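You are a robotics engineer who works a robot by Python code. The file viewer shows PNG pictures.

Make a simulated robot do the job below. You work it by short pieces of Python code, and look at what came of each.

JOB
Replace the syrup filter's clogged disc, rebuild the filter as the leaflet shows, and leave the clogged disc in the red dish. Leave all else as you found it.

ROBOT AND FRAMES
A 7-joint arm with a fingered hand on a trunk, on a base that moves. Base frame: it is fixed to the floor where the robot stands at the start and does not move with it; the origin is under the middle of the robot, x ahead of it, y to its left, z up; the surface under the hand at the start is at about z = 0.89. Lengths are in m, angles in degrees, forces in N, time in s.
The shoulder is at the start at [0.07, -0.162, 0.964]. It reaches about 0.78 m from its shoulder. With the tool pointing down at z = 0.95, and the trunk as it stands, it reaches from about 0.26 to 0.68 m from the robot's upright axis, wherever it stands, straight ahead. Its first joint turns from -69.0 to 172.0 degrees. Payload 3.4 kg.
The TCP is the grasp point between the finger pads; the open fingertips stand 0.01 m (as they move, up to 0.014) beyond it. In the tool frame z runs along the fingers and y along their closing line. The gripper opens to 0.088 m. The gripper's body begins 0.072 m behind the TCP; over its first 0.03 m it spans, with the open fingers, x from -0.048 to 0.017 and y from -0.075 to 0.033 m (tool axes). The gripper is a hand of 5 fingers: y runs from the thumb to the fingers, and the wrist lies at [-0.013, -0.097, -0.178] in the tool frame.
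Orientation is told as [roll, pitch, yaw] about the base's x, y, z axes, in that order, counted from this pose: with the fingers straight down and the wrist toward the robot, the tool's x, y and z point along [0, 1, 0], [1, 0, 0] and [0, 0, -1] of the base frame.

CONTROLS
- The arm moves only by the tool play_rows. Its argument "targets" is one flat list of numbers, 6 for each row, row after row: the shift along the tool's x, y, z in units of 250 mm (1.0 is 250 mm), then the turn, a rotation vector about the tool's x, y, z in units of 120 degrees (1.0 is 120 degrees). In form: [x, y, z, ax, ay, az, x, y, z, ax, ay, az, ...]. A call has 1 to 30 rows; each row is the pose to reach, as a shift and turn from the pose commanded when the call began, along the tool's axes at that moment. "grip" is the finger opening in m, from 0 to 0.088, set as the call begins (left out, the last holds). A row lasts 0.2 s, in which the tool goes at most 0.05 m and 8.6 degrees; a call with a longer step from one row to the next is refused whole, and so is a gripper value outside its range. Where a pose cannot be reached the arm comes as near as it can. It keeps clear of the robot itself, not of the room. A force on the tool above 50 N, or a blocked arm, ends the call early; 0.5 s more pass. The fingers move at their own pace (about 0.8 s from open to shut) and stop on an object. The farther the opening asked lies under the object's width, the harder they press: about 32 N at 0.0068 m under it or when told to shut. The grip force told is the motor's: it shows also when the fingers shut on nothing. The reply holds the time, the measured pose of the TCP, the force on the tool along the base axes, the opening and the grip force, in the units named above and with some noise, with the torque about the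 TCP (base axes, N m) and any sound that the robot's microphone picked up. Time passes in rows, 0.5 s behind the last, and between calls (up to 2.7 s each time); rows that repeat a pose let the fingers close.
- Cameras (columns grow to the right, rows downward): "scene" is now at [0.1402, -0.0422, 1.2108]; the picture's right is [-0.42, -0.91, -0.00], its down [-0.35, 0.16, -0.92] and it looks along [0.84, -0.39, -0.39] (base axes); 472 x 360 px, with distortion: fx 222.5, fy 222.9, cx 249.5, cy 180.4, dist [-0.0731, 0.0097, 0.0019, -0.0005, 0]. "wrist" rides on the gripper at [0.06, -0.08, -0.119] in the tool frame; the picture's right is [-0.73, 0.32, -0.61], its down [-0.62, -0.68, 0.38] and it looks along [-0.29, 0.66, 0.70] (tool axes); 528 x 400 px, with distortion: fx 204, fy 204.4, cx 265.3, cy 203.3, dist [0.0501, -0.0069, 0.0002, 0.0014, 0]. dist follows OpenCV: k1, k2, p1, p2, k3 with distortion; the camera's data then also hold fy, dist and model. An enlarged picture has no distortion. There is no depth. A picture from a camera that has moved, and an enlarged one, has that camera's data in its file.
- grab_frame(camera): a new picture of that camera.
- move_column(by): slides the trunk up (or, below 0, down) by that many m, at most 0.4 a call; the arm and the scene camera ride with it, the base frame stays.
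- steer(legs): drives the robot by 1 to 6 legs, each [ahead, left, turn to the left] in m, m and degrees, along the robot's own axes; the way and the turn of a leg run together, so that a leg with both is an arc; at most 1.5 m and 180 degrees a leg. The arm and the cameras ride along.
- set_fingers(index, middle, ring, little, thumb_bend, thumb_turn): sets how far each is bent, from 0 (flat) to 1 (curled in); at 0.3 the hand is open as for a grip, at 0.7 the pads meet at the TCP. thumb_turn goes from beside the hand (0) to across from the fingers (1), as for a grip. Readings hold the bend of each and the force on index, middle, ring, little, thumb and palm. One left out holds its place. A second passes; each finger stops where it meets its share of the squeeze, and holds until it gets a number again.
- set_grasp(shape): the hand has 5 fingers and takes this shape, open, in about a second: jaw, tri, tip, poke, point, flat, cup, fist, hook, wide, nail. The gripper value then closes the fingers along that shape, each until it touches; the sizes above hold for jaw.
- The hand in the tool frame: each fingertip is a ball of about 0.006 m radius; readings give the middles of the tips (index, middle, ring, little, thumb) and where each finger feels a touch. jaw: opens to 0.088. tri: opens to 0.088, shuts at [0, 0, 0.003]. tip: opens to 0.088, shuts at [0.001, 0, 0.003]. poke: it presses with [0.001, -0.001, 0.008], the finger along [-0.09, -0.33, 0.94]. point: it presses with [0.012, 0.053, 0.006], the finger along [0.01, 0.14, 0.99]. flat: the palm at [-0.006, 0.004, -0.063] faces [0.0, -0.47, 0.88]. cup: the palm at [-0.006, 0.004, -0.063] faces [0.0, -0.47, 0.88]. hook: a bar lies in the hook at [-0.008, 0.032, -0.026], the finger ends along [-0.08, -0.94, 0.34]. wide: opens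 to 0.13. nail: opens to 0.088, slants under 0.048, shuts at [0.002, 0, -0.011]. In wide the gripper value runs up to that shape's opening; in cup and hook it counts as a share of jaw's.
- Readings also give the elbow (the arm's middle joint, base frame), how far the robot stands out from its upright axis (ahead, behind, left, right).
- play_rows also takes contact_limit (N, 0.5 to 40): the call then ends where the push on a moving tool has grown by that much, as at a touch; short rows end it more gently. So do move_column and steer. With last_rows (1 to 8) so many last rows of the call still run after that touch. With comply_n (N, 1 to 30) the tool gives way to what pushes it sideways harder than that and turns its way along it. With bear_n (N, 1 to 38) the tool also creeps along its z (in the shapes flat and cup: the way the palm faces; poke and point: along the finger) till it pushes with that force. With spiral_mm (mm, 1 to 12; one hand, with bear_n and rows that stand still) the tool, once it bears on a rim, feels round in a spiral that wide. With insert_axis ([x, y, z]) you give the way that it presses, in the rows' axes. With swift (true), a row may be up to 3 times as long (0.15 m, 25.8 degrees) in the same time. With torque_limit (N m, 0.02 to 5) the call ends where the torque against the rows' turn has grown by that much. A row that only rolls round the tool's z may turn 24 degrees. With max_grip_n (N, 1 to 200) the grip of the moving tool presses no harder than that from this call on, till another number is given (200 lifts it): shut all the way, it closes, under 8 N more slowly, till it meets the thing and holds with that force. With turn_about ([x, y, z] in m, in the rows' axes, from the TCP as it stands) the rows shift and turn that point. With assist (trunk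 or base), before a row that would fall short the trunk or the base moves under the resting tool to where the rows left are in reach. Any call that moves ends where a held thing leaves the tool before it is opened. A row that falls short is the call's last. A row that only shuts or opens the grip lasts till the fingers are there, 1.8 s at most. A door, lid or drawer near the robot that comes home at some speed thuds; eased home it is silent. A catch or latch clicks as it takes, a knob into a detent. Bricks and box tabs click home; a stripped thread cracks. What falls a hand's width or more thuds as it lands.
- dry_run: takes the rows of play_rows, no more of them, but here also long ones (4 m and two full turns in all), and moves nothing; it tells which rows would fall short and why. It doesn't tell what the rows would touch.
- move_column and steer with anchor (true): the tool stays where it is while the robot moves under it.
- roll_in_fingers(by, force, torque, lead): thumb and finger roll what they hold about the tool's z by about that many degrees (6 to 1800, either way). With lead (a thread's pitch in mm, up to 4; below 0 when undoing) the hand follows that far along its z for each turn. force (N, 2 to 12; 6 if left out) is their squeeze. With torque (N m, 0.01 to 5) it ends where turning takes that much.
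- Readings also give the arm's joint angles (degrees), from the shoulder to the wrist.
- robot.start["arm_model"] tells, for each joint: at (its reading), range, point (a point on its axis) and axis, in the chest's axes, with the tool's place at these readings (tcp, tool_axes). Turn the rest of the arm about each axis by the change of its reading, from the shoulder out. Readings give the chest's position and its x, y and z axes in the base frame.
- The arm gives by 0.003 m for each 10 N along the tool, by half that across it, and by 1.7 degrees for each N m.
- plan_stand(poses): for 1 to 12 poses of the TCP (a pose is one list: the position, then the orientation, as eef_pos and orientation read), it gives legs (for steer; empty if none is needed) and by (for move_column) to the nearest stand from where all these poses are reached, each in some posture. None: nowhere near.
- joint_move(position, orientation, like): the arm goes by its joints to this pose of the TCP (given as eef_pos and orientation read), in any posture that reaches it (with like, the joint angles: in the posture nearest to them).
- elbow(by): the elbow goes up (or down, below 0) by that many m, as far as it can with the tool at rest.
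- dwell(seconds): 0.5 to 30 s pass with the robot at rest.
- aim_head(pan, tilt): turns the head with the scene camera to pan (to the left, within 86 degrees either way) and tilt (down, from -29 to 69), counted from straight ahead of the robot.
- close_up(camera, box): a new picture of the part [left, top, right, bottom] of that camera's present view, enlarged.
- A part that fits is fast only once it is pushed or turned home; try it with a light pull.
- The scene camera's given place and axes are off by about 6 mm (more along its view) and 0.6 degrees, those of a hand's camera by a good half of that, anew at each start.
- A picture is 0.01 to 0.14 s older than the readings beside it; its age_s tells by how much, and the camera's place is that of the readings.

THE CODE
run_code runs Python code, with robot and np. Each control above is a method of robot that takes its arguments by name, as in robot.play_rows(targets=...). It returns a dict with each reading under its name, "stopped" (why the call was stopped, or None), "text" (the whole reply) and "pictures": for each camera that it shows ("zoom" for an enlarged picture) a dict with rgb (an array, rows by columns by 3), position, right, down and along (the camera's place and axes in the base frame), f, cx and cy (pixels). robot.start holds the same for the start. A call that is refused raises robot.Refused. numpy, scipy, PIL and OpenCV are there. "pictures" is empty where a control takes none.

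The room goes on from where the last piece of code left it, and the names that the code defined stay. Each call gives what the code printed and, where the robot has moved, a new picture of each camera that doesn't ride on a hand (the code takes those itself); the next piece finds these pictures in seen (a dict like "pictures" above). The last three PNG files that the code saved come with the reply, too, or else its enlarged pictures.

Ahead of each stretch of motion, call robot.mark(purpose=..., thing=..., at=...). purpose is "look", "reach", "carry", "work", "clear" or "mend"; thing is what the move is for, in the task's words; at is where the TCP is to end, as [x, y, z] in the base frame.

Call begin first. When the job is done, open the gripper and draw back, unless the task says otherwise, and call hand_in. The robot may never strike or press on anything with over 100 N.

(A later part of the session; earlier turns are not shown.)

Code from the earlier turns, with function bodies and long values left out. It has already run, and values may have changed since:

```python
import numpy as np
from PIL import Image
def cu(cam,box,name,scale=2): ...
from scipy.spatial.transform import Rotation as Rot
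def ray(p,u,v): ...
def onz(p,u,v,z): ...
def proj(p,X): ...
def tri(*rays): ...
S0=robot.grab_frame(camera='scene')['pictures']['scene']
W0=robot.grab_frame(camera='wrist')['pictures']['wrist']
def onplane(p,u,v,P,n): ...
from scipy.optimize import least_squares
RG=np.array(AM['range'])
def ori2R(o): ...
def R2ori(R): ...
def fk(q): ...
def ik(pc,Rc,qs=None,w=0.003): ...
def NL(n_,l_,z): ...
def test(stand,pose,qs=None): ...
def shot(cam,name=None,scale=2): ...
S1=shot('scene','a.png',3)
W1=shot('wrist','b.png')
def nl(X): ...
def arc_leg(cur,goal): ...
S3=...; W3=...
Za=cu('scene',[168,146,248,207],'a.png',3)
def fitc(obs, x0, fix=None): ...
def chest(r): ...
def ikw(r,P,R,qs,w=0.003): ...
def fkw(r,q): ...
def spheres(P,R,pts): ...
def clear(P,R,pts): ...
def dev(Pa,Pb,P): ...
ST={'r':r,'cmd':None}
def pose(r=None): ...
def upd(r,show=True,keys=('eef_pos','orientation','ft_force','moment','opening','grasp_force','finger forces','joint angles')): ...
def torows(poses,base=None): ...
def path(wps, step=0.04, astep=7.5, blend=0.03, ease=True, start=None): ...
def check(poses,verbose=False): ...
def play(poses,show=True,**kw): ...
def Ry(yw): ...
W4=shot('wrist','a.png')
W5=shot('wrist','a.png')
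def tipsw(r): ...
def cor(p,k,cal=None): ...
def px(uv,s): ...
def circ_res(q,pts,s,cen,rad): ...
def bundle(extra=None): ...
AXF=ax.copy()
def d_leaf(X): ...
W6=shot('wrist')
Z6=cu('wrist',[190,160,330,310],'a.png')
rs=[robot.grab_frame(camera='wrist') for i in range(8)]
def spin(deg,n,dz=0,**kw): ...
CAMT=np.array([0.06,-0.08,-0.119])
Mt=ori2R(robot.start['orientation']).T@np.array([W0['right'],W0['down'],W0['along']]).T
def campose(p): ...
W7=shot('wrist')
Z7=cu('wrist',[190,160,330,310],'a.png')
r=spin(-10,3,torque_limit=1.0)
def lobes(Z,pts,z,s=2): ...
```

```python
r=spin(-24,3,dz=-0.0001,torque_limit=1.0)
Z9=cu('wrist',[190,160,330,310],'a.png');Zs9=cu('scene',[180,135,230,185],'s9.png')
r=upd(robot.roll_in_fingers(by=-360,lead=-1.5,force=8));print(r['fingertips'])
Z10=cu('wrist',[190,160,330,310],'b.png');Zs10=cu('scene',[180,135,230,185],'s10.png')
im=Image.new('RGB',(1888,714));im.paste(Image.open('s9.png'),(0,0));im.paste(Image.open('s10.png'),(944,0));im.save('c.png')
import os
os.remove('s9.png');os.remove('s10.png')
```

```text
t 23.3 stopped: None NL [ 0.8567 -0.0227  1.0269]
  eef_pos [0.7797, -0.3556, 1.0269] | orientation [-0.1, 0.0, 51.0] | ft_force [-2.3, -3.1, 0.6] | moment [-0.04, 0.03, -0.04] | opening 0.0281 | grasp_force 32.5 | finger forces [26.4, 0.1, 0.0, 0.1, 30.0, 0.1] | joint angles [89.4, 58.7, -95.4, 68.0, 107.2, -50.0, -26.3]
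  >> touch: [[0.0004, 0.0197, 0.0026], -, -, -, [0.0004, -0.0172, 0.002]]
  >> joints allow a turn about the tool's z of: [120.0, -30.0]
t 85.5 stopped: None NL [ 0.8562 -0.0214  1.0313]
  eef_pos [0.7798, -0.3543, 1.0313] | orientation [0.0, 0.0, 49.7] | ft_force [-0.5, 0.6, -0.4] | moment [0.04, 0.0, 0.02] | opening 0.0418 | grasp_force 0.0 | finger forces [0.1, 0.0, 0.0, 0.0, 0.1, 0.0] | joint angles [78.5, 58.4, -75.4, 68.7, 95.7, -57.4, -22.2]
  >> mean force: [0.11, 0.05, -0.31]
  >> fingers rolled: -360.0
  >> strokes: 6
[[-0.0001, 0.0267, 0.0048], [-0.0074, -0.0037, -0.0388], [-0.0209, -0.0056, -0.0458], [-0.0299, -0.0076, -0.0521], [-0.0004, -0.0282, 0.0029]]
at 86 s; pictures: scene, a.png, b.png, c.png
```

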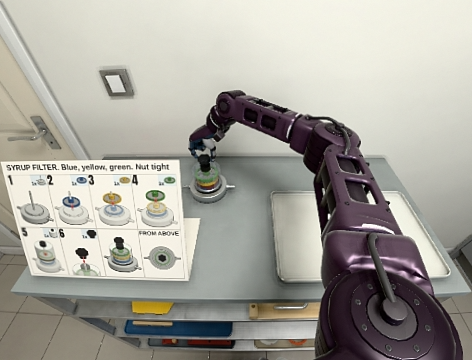

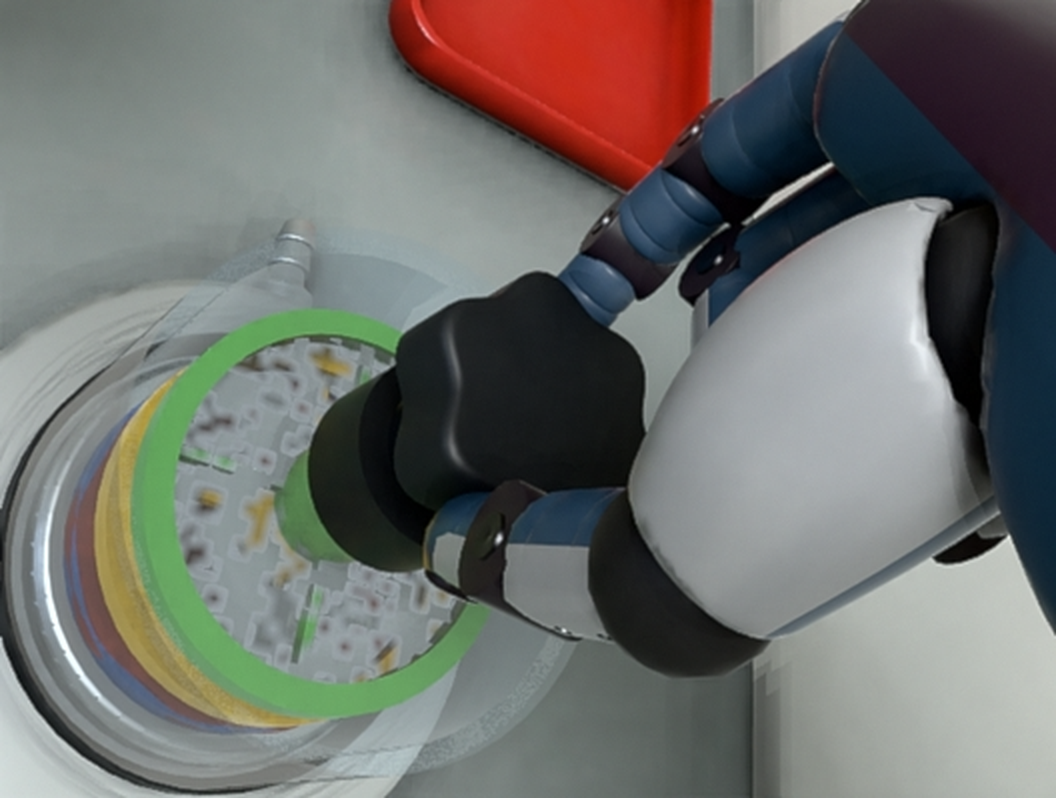

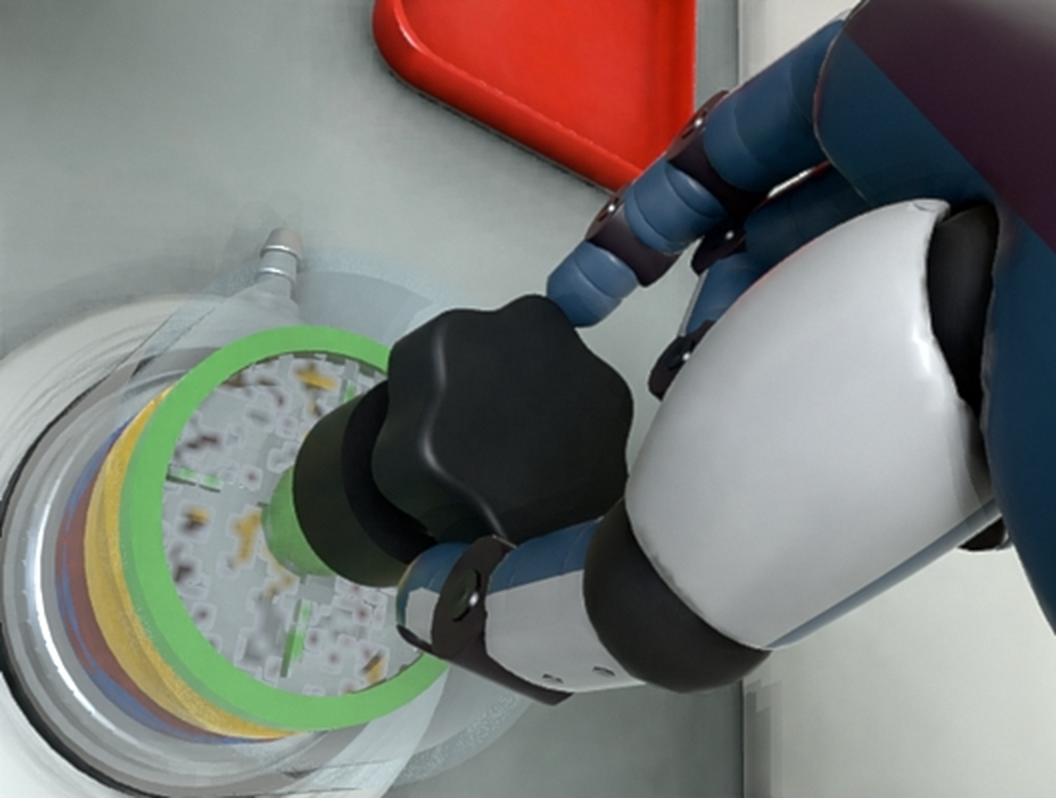

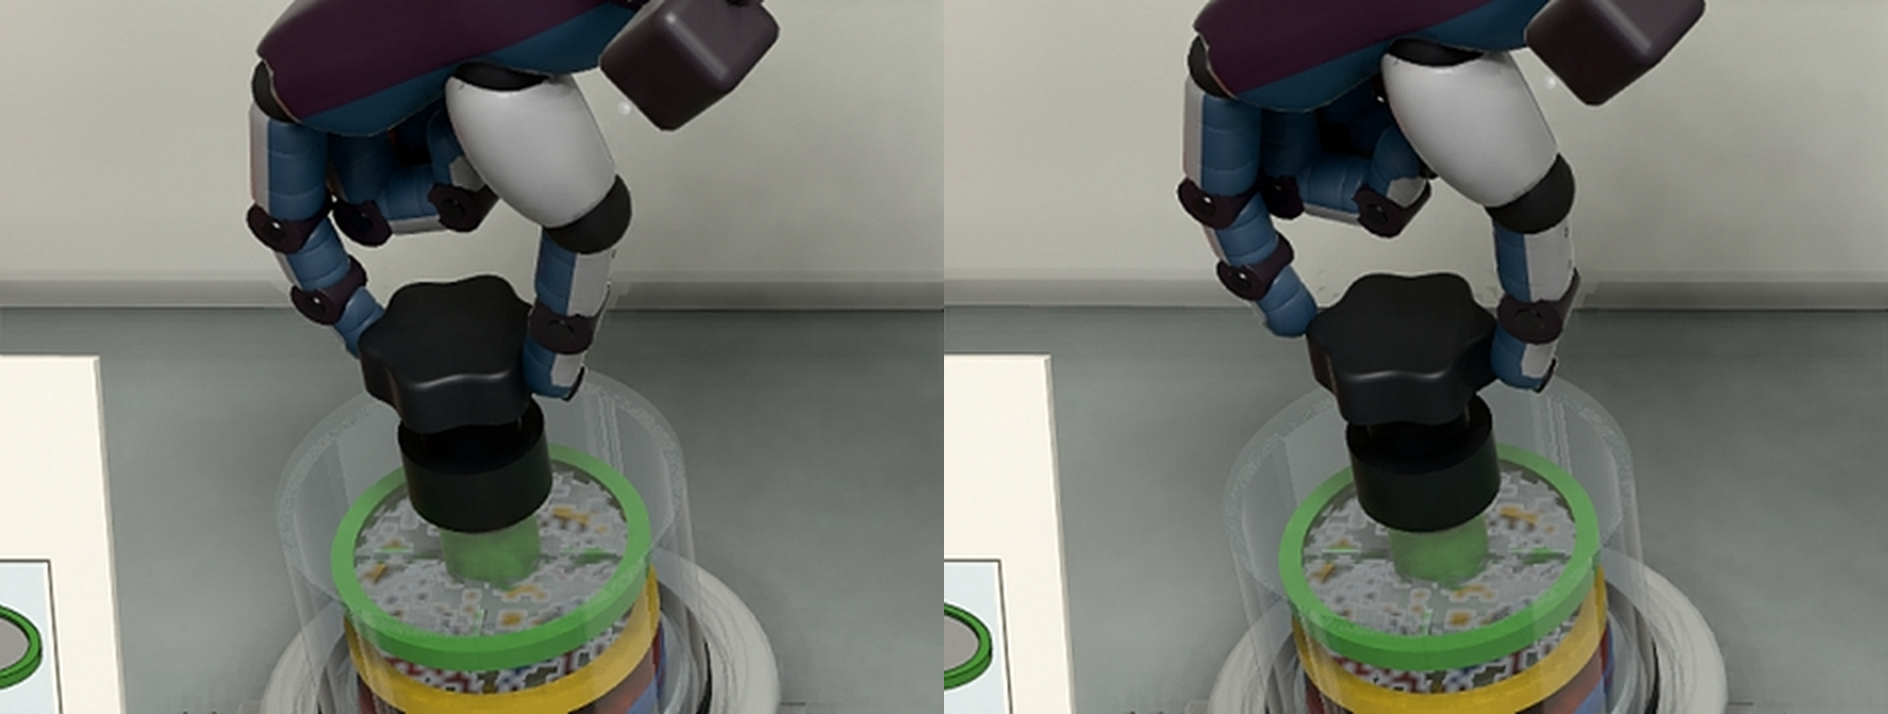

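```python
print(r['elbow'],nl(r['elbow']),r['chest position'])
q=cor(Z10,'w')
lobes(Z9,[(538,272),(641,360)],1.027);lobes(Z10,[(543,296),(632,395)],1.028)
def ik_el(r,P,R,qs,ez):
    c,Rb=chest(r);pc=Rb.T@(P-c);Rc=Rb.T@R
    def f(q):
        p,Rr,pts=fk(q);return np.r_[p-pc,0.2*Rot.from_matrix(Rr@Rc.T).as_rotvec(),0.1*((Rb@pts[3]+c)[2]-ez)]
    s=least_squares(f,np.clip(qs,RG[:,0]+.1,RG[:,1]-.1),bounds=(RG[:,0],RG[:,1]),x_scale=50);return s.x,np.linalg.norm(s.fun[:6])
for ez in(1.16,1.26):
    qq=np.array(r['joint angles'])
    for yw in(98,70,50,35,20,5,-10,-22):
        P=np.r_[AXF,1.028];qq,e=ik_el(r,P,Ry(yw),qq,ez);pts=fkw(r,qq)[2]
        S=spheres(P,Ry(yw),pts)
        print(ez,yw,np.round(qq),round(e,4),{nm:round(float(min(d_leaf(c)-rr for n2,c,rr in S if n2==nm)),3) for nm in('fore','cam','flange')})
```

```text
[0.4897, -0.5454, 1.2032] [ 0.6639 -0.3107  1.2032] [0.1013, -0.259, 1.2335]
0.021 104.0; 0.0214 41.0; 
0.0215 91.0; 0.0219 32.0; 
1.16 98 [ 71.  46. -48.  46.  93. -81. -60.] 0.0003 {'fore': 0.143, 'cam': 0.12, 'flange': 0.154}
1.16 70 [ 63.  54. -47.  69.  80. -67. -19.] 0.0 {'fore': 0.131, 'cam': 0.067, 'flange': 0.128}
1.16 50 [ 62.  56. -50.  79.  65. -66.  11.] 0.0 {'fore': 0.103, 'cam': 0.032, 'flange': 0.107}
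1.16 35 [ 63.  56. -53.  84.  54. -70.  32.] 0.0 {'fore': 0.079, 'cam': 0.018, 'flange': 0.091}
1.16 20 [ 64.  54. -55.  85.  45. -78.  50.] 0.0 {'fore': 0.057, 'cam': 0.021, 'flange': 0.077}
1.16 5 [ 76.  53. -73.  84.  46. -81.  71.] 0.0006 {'fore': 0.04, 'cam': 0.033, 'flange': 0.066}
1.16 -10 [  92.   49. -100.   80.   56.  -81.   91.] 0.0014 {'fore': 0.033, 'cam': 0.051, 'flange': 0.061}
1.16 -22 [ 101.   43. -115.   75.   65.  -81.  103.] 0.0015 {'fore': 0.033, 'cam': 0.069, 'flange': 0.061}
1.26 98 [ 101.   47. -127.   46.  153.  -60.  -75.] 0.0 {'fore': 0.152, 'cam': 0.12, 'flange': 0.154}
1.26 70 [ 102.   57. -117.   69.  117.  -42.  -24.] 0.0 {'fore': 0.134, 'cam': 0.067, 'flange': 0.128}
1.26 50 [ 102.   59. -115.   79.   88.  -41.   19.] 0.0 {'fore': 0.103, 'cam': 0.032, 'flange': 0.107}
1.26 35 [ 102.   58. -114.   84.   72.  -48.   45.] 0.0 {'fore': 0.079, 'cam': 0.018, 'flange': 0.091}
1.26 20 [ 101.   56. -113.   85.   63.  -57.   66.] 0.0 {'fore': 0.057, 'cam': 0.021, 'flange': 0.077}
1.26 5 [ 100.   52. -112.   84.   60.  -67.   81.] 0.0 {'fore': 0.04, 'cam': 0.033, 'flange': 0.066}
1.26 -10 [  99.   48. -111.   80.   61.  -77.   94.] 0.0 {'fore': 0.033, 'cam': 0.051, 'flange': 0.061}
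1.26 -22 [ 101.   43. -116.   75.   66.  -81.  103.] 0.0001 {'fore': 0.033, 'cam': 0.069, 'flange': 0.061}
at 86 s; pictures: none, as the robot has not moved
```

```python
AXF=np.array([0.7797,-0.3553])
def meas(r):
    P,R=pose(r);w=robot.grab_frame(camera='wrist')['pictures']['wrist'];P2,R2=campose(w)
    return (P+P2)/2,Rot.from_matrix([R,R2,R2]).mean().as_matrix()
def reset_cmd():
    P,R=meas(ST['r']);ST['cmd']=[P,R,1.0]
def cmd(): return ST['cmd'][0].copy(),ST['cmd'][1].copy()
def mv(poses,show=True,free=True,**kw):
    r=robot.play_rows(targets=torows(poses,cmd()),**kw);upd(r,show)
    P,R=meas(r)
    if r['stopped'] or 'bear_n' in kw or 'comply_n' in kw or np.linalg.norm(P-poses[-1][0])>0.006:
        ST['cmd']=[P,R,1.0]
    else:
        v=ST['cmd'][2]+0.03;Pc,Rc=poses[-1]
        if free:
            k=v/(v+1);Pc=Pc+k*(P-Pc);Rc=Rot.from_rotvec(k*Rot.from_matrix(R@Rc.T).as_rotvec()).as_matrix()@Rc;v*=(1-k)
        ST['cmd']=[Pc,Rc,v]
    return r
def cpath(wps,**kw): return path(wps,start=cmd(),**kw)
def yaw_now(): return R2ori(cmd()[1])[2]+23
def turn_rows(y0,y1,z0,z1,xy=None,mx=22):
    xy=AXF if xy is None else xy
    n=int(np.ceil(abs(y1-y0)/mx));w=np.r_[0.6,np.ones(max(n-1,0)),0.45];s=np.cumsum(w)/w.sum()
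    return [(np.r_[xy,z0+t*(z1-z0)],Ry(y0+t*(y1-y0))) for t in s]
reset_cmd();print(cmd()[0],yaw_now())
ZK=1.027
ps=turn_rows(yaw_now(),3,cmd()[0][2],ZK)
print(robot.dry_run(targets=torows(ps+turn_rows(3,102,ZK,ZK),cmd()))['text'])
```

```text
[ 0.7795 -0.3543  1.0317] 72.68273088623141
every row is in reach
fingertips at the last pose, as now bent (base frame): [[0.785, -0.329, 1.023], [0.786, -0.361, 1.067], [0.799, -0.366, 1.073], [0.808, -0.368, 1.079], [0.774, -0.383, 1.024]]
at 86 s; pictures: scene
```

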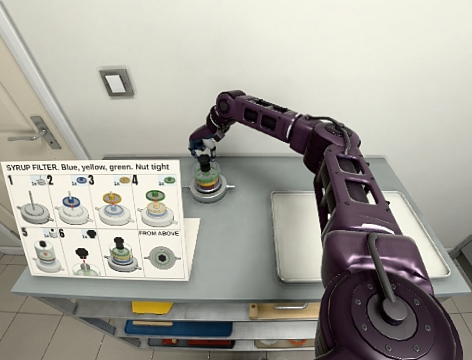

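```python
Y0,Y1=3,102
def back(z,y=Y0,show=False):
    P,R=cmd()
    return mv([(P,R)]+turn_rows(yaw_now(),y,P[2],z),grip=0.053,show=show)
def undo(z,pull=0.0015,show=False):
    P,R=cmd()
    ps=[(P,R)]+turn_rows(yaw_now(),Y1,P[2],z+0.0004)
    ps+=[(ps[-1][0]+[0,0,pull],ps[-1][1])]*3
    return mv(ps,grip=0.0,max_grip_n=14,free=False,show=show)
robot.mark(purpose='work',thing='filter nut',at=[float(AXF[0]),float(AXF[1]),ZK])
r=back(ZK,show=True)
Zs=cu('scene',[150,100,270,205],'a.png')
print(nl(r['elbow']))
r=undo(ZK,show=True)
Z11=cu('wrist',[190,160,330,310],'b.png');Zs11=cu('scene',[180,135,230,185],'c.png')
```

```text
t 87.4 stopped: None NL [ 0.8571 -0.0228  1.0279]
  eef_pos [0.7801, -0.3559, 1.0279] | orientation [0.4, 0.0, -20.3] | ft_force [0.1, 0.6, -0.2] | moment [0.0, -0.01, -0.01] | opening 0.0527 | grasp_force 0.1 | finger forces [0.1, 0.0, 0.0, 0.0, 0.0, 0.1] | joint angles [85.6, 53.9, -88.3, 84.6, 51.6, -77.8, 77.4]
  >> joints allow a turn about the tool's z of: [50.0, -100.0]
[ 0.664  -0.2854  1.2145]
t 90.1 stopped: None NL [ 0.8574 -0.0227  1.0276]
  eef_pos [0.7804, -0.3559, 1.0276] | orientation [0.0, 0.0, 79.1] | ft_force [-0.7, 2.4, 2.0] | moment [-0.01, -0.01, -0.04] | opening 0.029 | grasp_force 14.0 | finger forces [14.9, 0.0, 0.0, 0.0, 12.3, 0.0] | joint angles [81.9, 47.6, -76.8, 41.7, 114.9, -75.2, -68.3]
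  >> mean force: [-0.6, 2.69, 0.47]
  >> touch: [[0.001, 0.0179, 0.004], -, -, -, [0.0004, -0.0186, 0.0028]]
  >> joints allow a turn about the tool's z of: [150.0, 0.0]
at 90 s; pictures: scene, a.png, b.png, c.png
```

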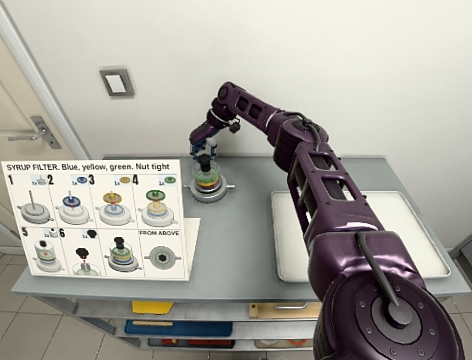

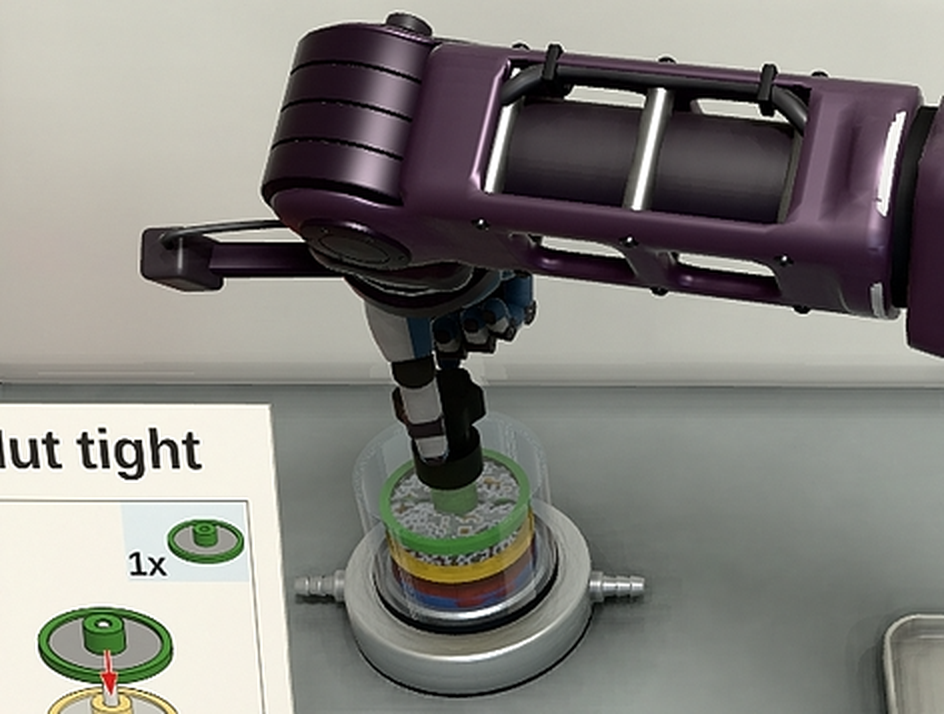

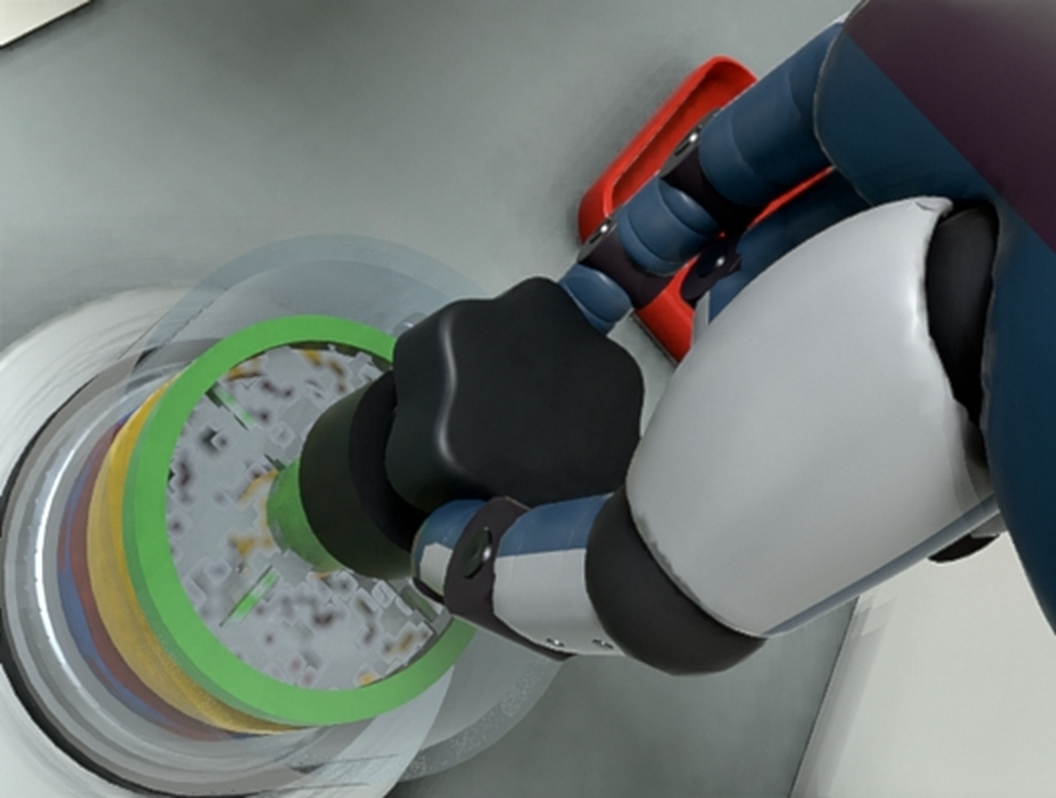

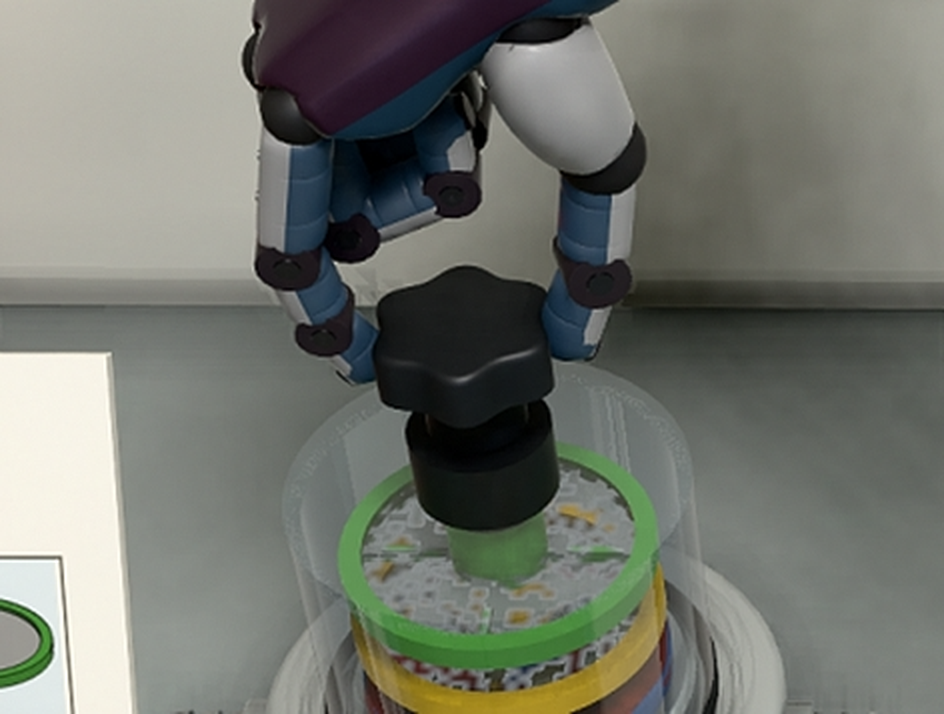

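```python
print(r['chest position'],r['robot x, y, heading'],r['head pan, tilt'],Zs11['position'],Zs10['position'],Zs11['along'],Zs10['along'])
P,R=cmd();print(P)
r=mv([(P+[0,0,0.002],R)]*3,free=False);print(r['fingertips'])
Zs12=cu('scene',[180,135,230,185],'c.png')
```

```text
[0.1018, -0.2589, 1.2346] [0.0989, -0.2599, 21.6] [-44.9, 44.1] [ 0.2275 -0.2746  1.446 ] [ 0.2277 -0.2756  1.4462] [ 0.6597 -0.2817 -0.6967] [ 0.6596 -0.2813 -0.697 ]
[ 0.7797 -0.3553  1.0289]
t 90.8 stopped: None NL [ 0.8556 -0.0219  1.0287]
  eef_pos [0.779, -0.3545, 1.0287] | orientation [0.1, 0.1, 79.2] | ft_force [0.5, 3.2, -3.2] | moment [-0.01, -0.05, -0.07] | opening 0.0289 | grasp_force 14.2 | finger forces [14.5, 0.1, 0.0, 0.1, 11.9, 0.1] | joint angles [82.0, 47.9, -76.8, 42.3, 114.8, -75.3, -67.9]
  >> mean force: [-0.39, 2.45, -2.58]
  >> touch: [[-0.0011, 0.0193, 0.0039], -, -, -, [0.0002, -0.0179, 0.0035]]
  >> joints allow a turn about the tool's z of: [150.0, 0.0]
[[-0.0001, 0.0206, 0.0045], [-0.0071, -0.0023, -0.0499], [-0.0203, -0.0039, -0.0545], [-0.0307, -0.0039, -0.0587], [0.0019, -0.022, 0.0014]]
at 91 s; pictures: scene, c.png
```

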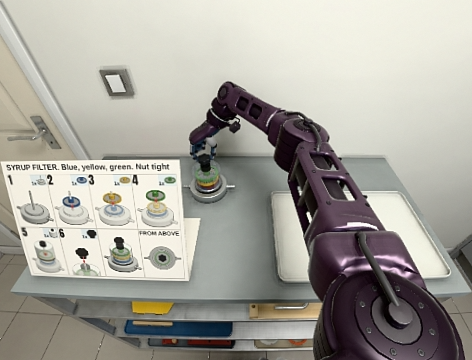

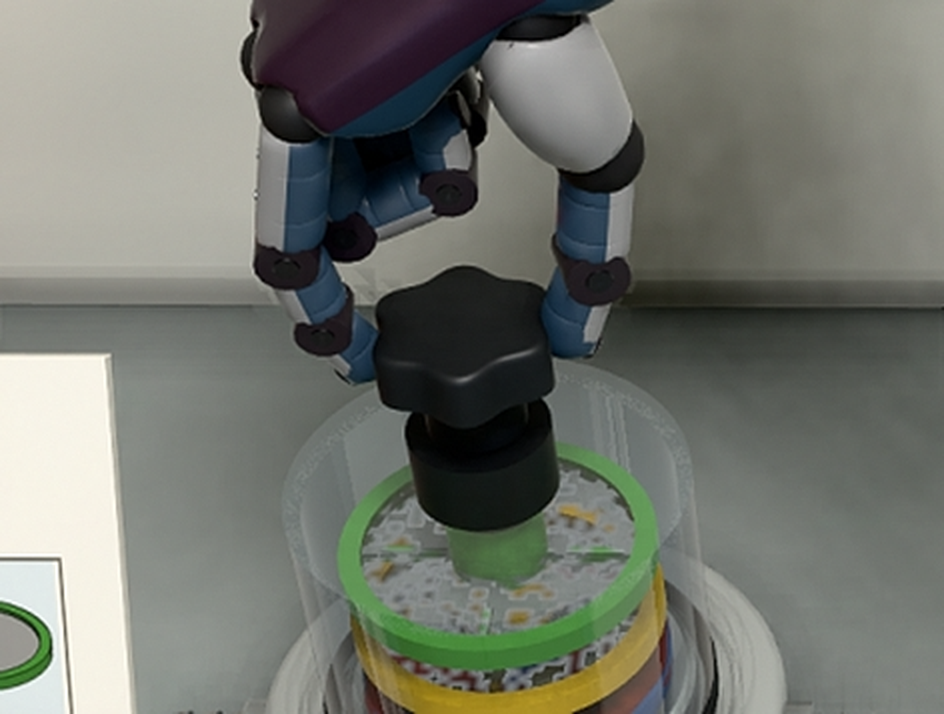

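```python
import re
def meanF(r):
    if 'mean force' in r: return np.array(r['mean force'])
    return np.array(r['ft_force'])
AXF=np.array([0.7797,-0.3549]);Y0=-18;turned=484
print(robot.dry_run(targets=torows(turn_rows(102,Y0,ZK,ZK)+turn_rows(Y0,102,ZK,ZK),cmd()))['text'])
ZK=1.0272
r=back(ZK,Y0,show=True);print(nl(r['elbow']))
Zs=cu('scene',[150,100,270,205],'a.png')
if not r['stopped']:
    r=undo(ZK,0.004,show=True);turned+=120
    Z13=cu('wrist',[190,160,330,310],'b.png');Zs13=cu('scene',[180,135,230,185],'c.png')
```

```text
every row is in reach
fingertips at the last pose, as now bent (base frame): [[0.784, -0.335, 1.022], [0.786, -0.358, 1.075], [0.8, -0.363, 1.081], [0.81, -0.365, 1.085], [0.775, -0.377, 1.024]]
t 93.9 stopped: None NL [ 0.8573 -0.0229  1.0268]
  eef_pos [0.7802, -0.356, 1.0268] | orientation [-0.3, 0.3, -40.9] | ft_force [0.2, -0.8, -0.2] | moment [-0.01, 0.0, -0.02] | opening 0.0559 | grasp_force 0.1 | finger forces [0.0, 0.1, 0.0, 0.1, 0.1, 0.0] | joint angles [99.3, 45.6, -111.5, 77.8, 62.3, -81.3, 99.7]
  >> joints allow a turn about the tool's z of: [30.0, -120.0]
[ 0.6649 -0.2413  1.2588]
t 97.3 stopped: None NL [ 0.8571 -0.0196  1.0278]
  eef_pos [0.7813, -0.3529, 1.0278] | orientation [0.1, 0.0, 79.4] | ft_force [1.1, 2.2, -7.7] | moment [-0.01, -0.04, 0.0] | opening 0.0292 | grasp_force 13.6 | finger forces [14.1, 0.0, 0.0, 0.0, 11.4, 0.0] | joint angles [88.3, 48.4, -94.0, 42.8, 127.6, -70.5, -70.7]
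  >> mean force: [1.01, 2.69, -6.53]
  >> touch: [[-0.0002, 0.0179, 0.0032], -, -, -, [0.0002, -0.0189, 0.0028]]
  >> joints allow a turn about the tool's z of: [150.0, -10.0]
at 97 s; pictures: scene, a.png, b.png, c.png
```

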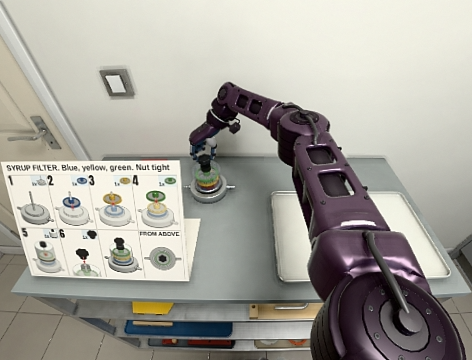

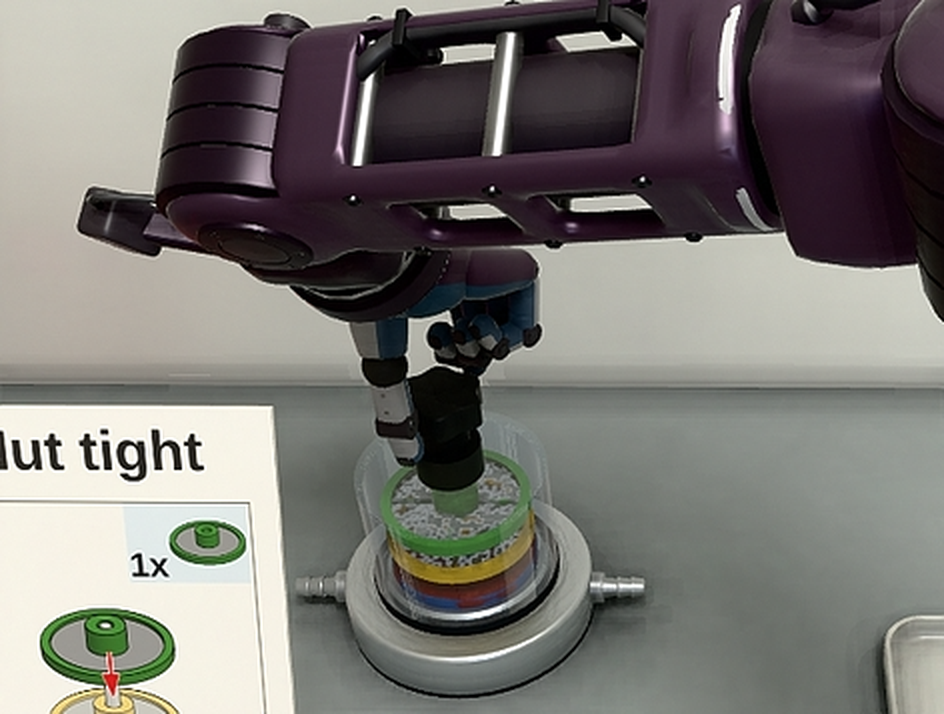

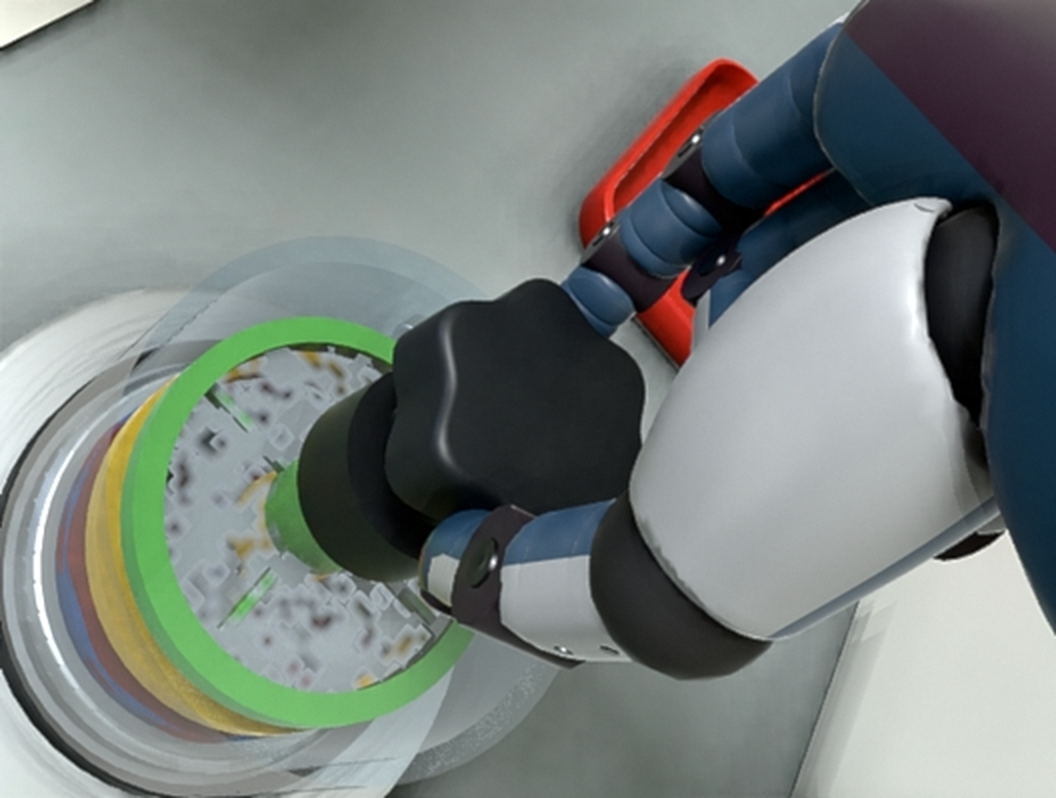

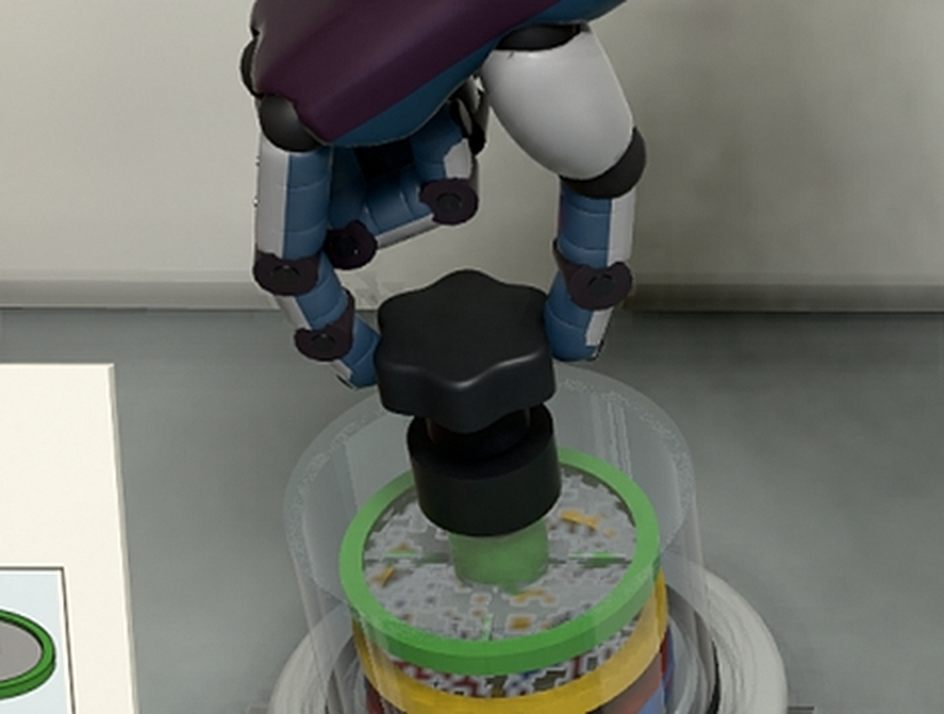

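```python
def undo_loop(n):
    global ZK,turned,r
    for i in range(n):
        ZK+=0.0004
        r=back(ZK,Y0)
        if r['stopped'] or np.linalg.norm(r['ft_force'])>4: print('back',r['text']);break
        r=undo(ZK,0.0035);turned+=120
        F=meanF(r);print(turned,r['time'],r['eef_pos'],F,r['moment'],r['opening'],r['stopped'],[l for l in r['text'].split('\n') if 'sound' in l or 'heard' in l])
        if r['stopped'] or F[2]>-1.5: break
undo_loop(4)
Z14=cu('wrist',[190,160,330,310],'b.png');Zs14=cu('scene',[180,135,230,185],'c.png')
```

```text
724 104.6 [0.7793, -0.3544, 1.0274] [-1.04  1.91 -6.51] [0.02, -0.01, -0.01] 0.0301 None []
844 111.8 [0.7806, -0.3542, 1.0296] [ 0.03  0.79 -4.68] [-0.01, -0.02, -0.07] 0.0294 None []
964 119.0 [0.7806, -0.3545, 1.0276] [ 1.1   2.41 -4.95] [-0.01, 0.0, -0.06] 0.0312 None []
1084 125.8 [0.781, -0.3555, 1.0298] [-1.17  1.96 -4.9 ] [0.03, -0.03, -0.03] 0.0295 None []
at 126 s; pictures: scene, b.png, c.png
```

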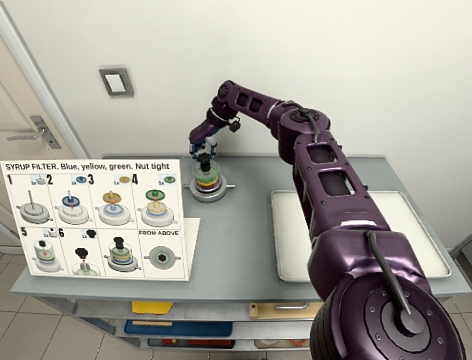

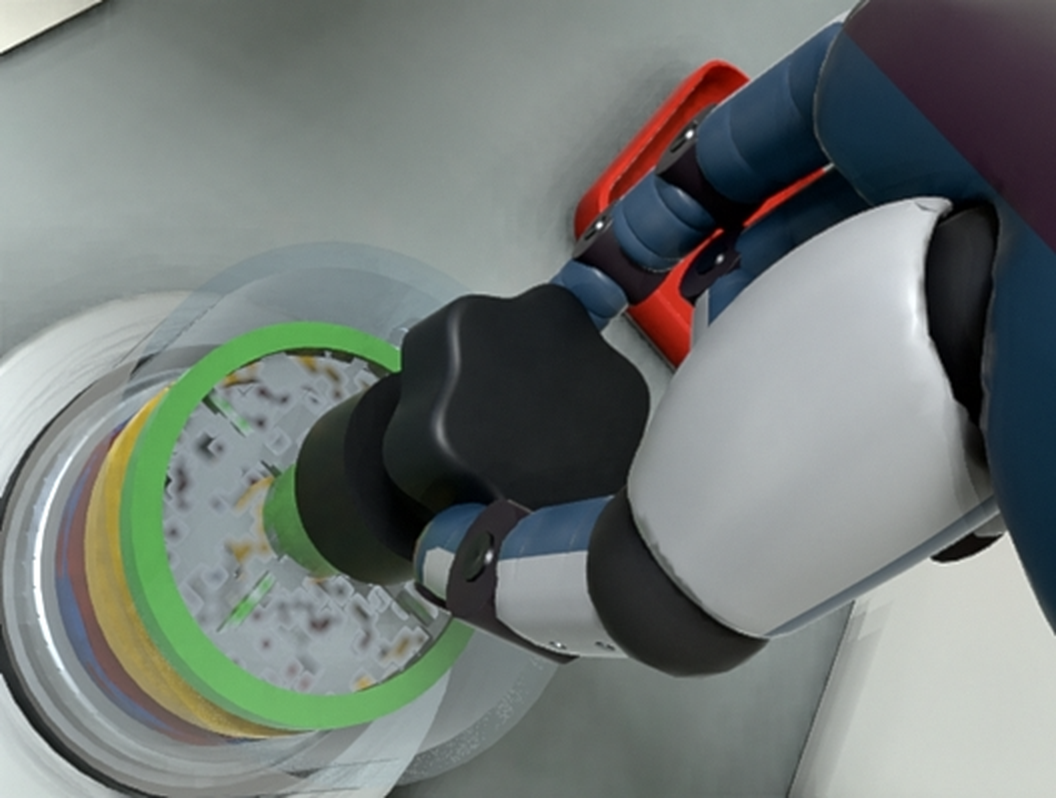

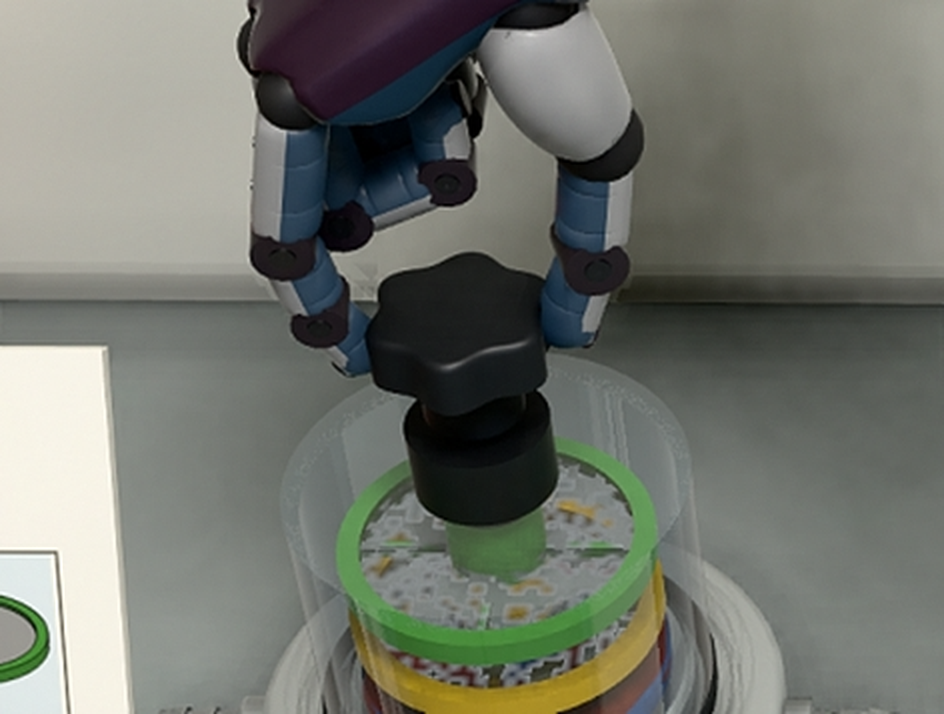

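```python
def knob_h(Z,s,uv_top,uv_hub):
    q=cor(Z,'s');o=np.array(q['position']);d=(np.r_[AXF,0]-np.r_[o[:2],0]);d/=np.linalg.norm(d)
    a=onplane(q,*px(uv_top,s),np.r_[AXF,0]+d*0.0205,d)[2];b=onplane(q,*px(uv_hub,s),np.r_[AXF,0]-d*0.0156,d)[2]
    return round(a-b,4)
print(knob_h(Za,3,(662,133),(675,453)),knob_h(Zs11,2,(465,265),(487,530)),knob_h(Zs13,2,(467,268),(487,536)),knob_h(Zs14,2,(472,252),(485,527)))
ZK+=0.0005
undo_loop(4)
Z15=cu('wrist',[190,160,330,310],'b.png');Zs15=cu('scene',[180,135,230,185],'c.png')
```

```text
0.0435 0.0452 0.0459 0.0473
1204 133.0 [0.78, -0.3532, 1.0306] [-0.26  0.73 -4.96] [0.01, -0.01, -0.03] 0.0291 None []
1324 140.2 [0.7812, -0.3533, 1.0306] [-0.76  0.87 -4.94] [0.04, -0.03, 0.0] 0.0298 None []
1444 147.4 [0.7797, -0.355, 1.0323] [-1.05  1.61 -4.84] [0.02, -0.02, -0.02] 0.0292 None []
1564 154.4 [0.7796, -0.3539, 1.0345] [-0.16 -0.04 -0.44] [0.01, -0.04, -0.03] 0.0306 None []
at 154 s; pictures: scene, b.png, c.png
```

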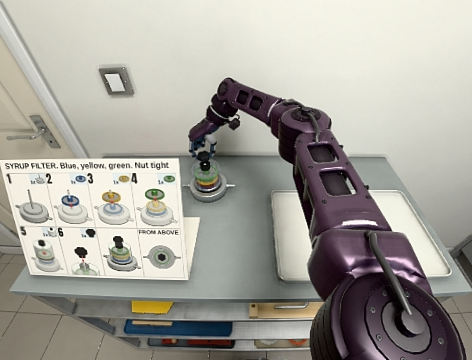

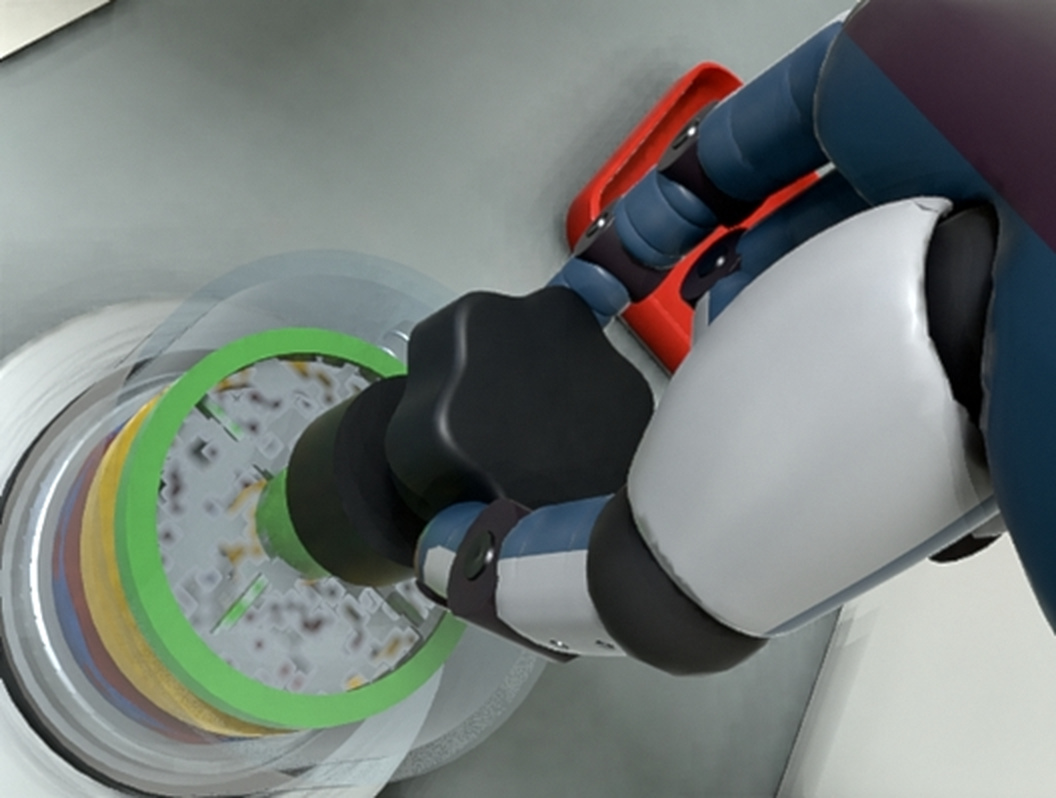

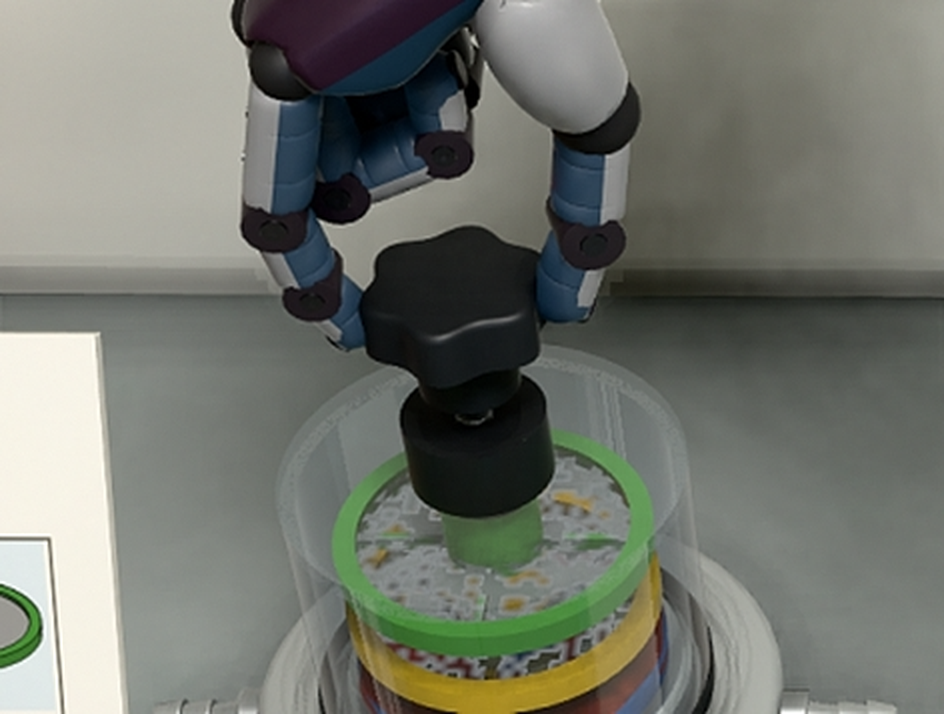

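```python
print(knob_h(Zs15,2,(472,225),(482,517)),cmd()[0])
S=shot('scene');Zt=cu('scene',[255,175,375,295],'a.png');Zu=cu('scene',[352,175,472,295],'b.png')
q=cor(S3,'s')
print([nl(onz(cor(S1,'s'),*px(uv,3),0.9)) for uv in[(925,748),(1008,968)]],[nl(onz(q,*px(uv,3),0.9)) for uv in[(1195,575),(1355,826)]])
print('spare',nl(onz(cor(S0,'s'),422,221.5,0.897)))
```

```text
0.0515 [ 0.7797 -0.3549  1.0348]
[array([ 0.8502, -0.2361,  0.9   ]), array([ 0.5414, -0.2329,  0.9   ])] [array([ 0.8429, -0.6816,  0.9   ]), array([ 0.5436, -0.6883,  0.9   ])]
spare [ 0.6291 -0.4642  0.897 ]
at 154 s; pictures: a.png, b.png
```

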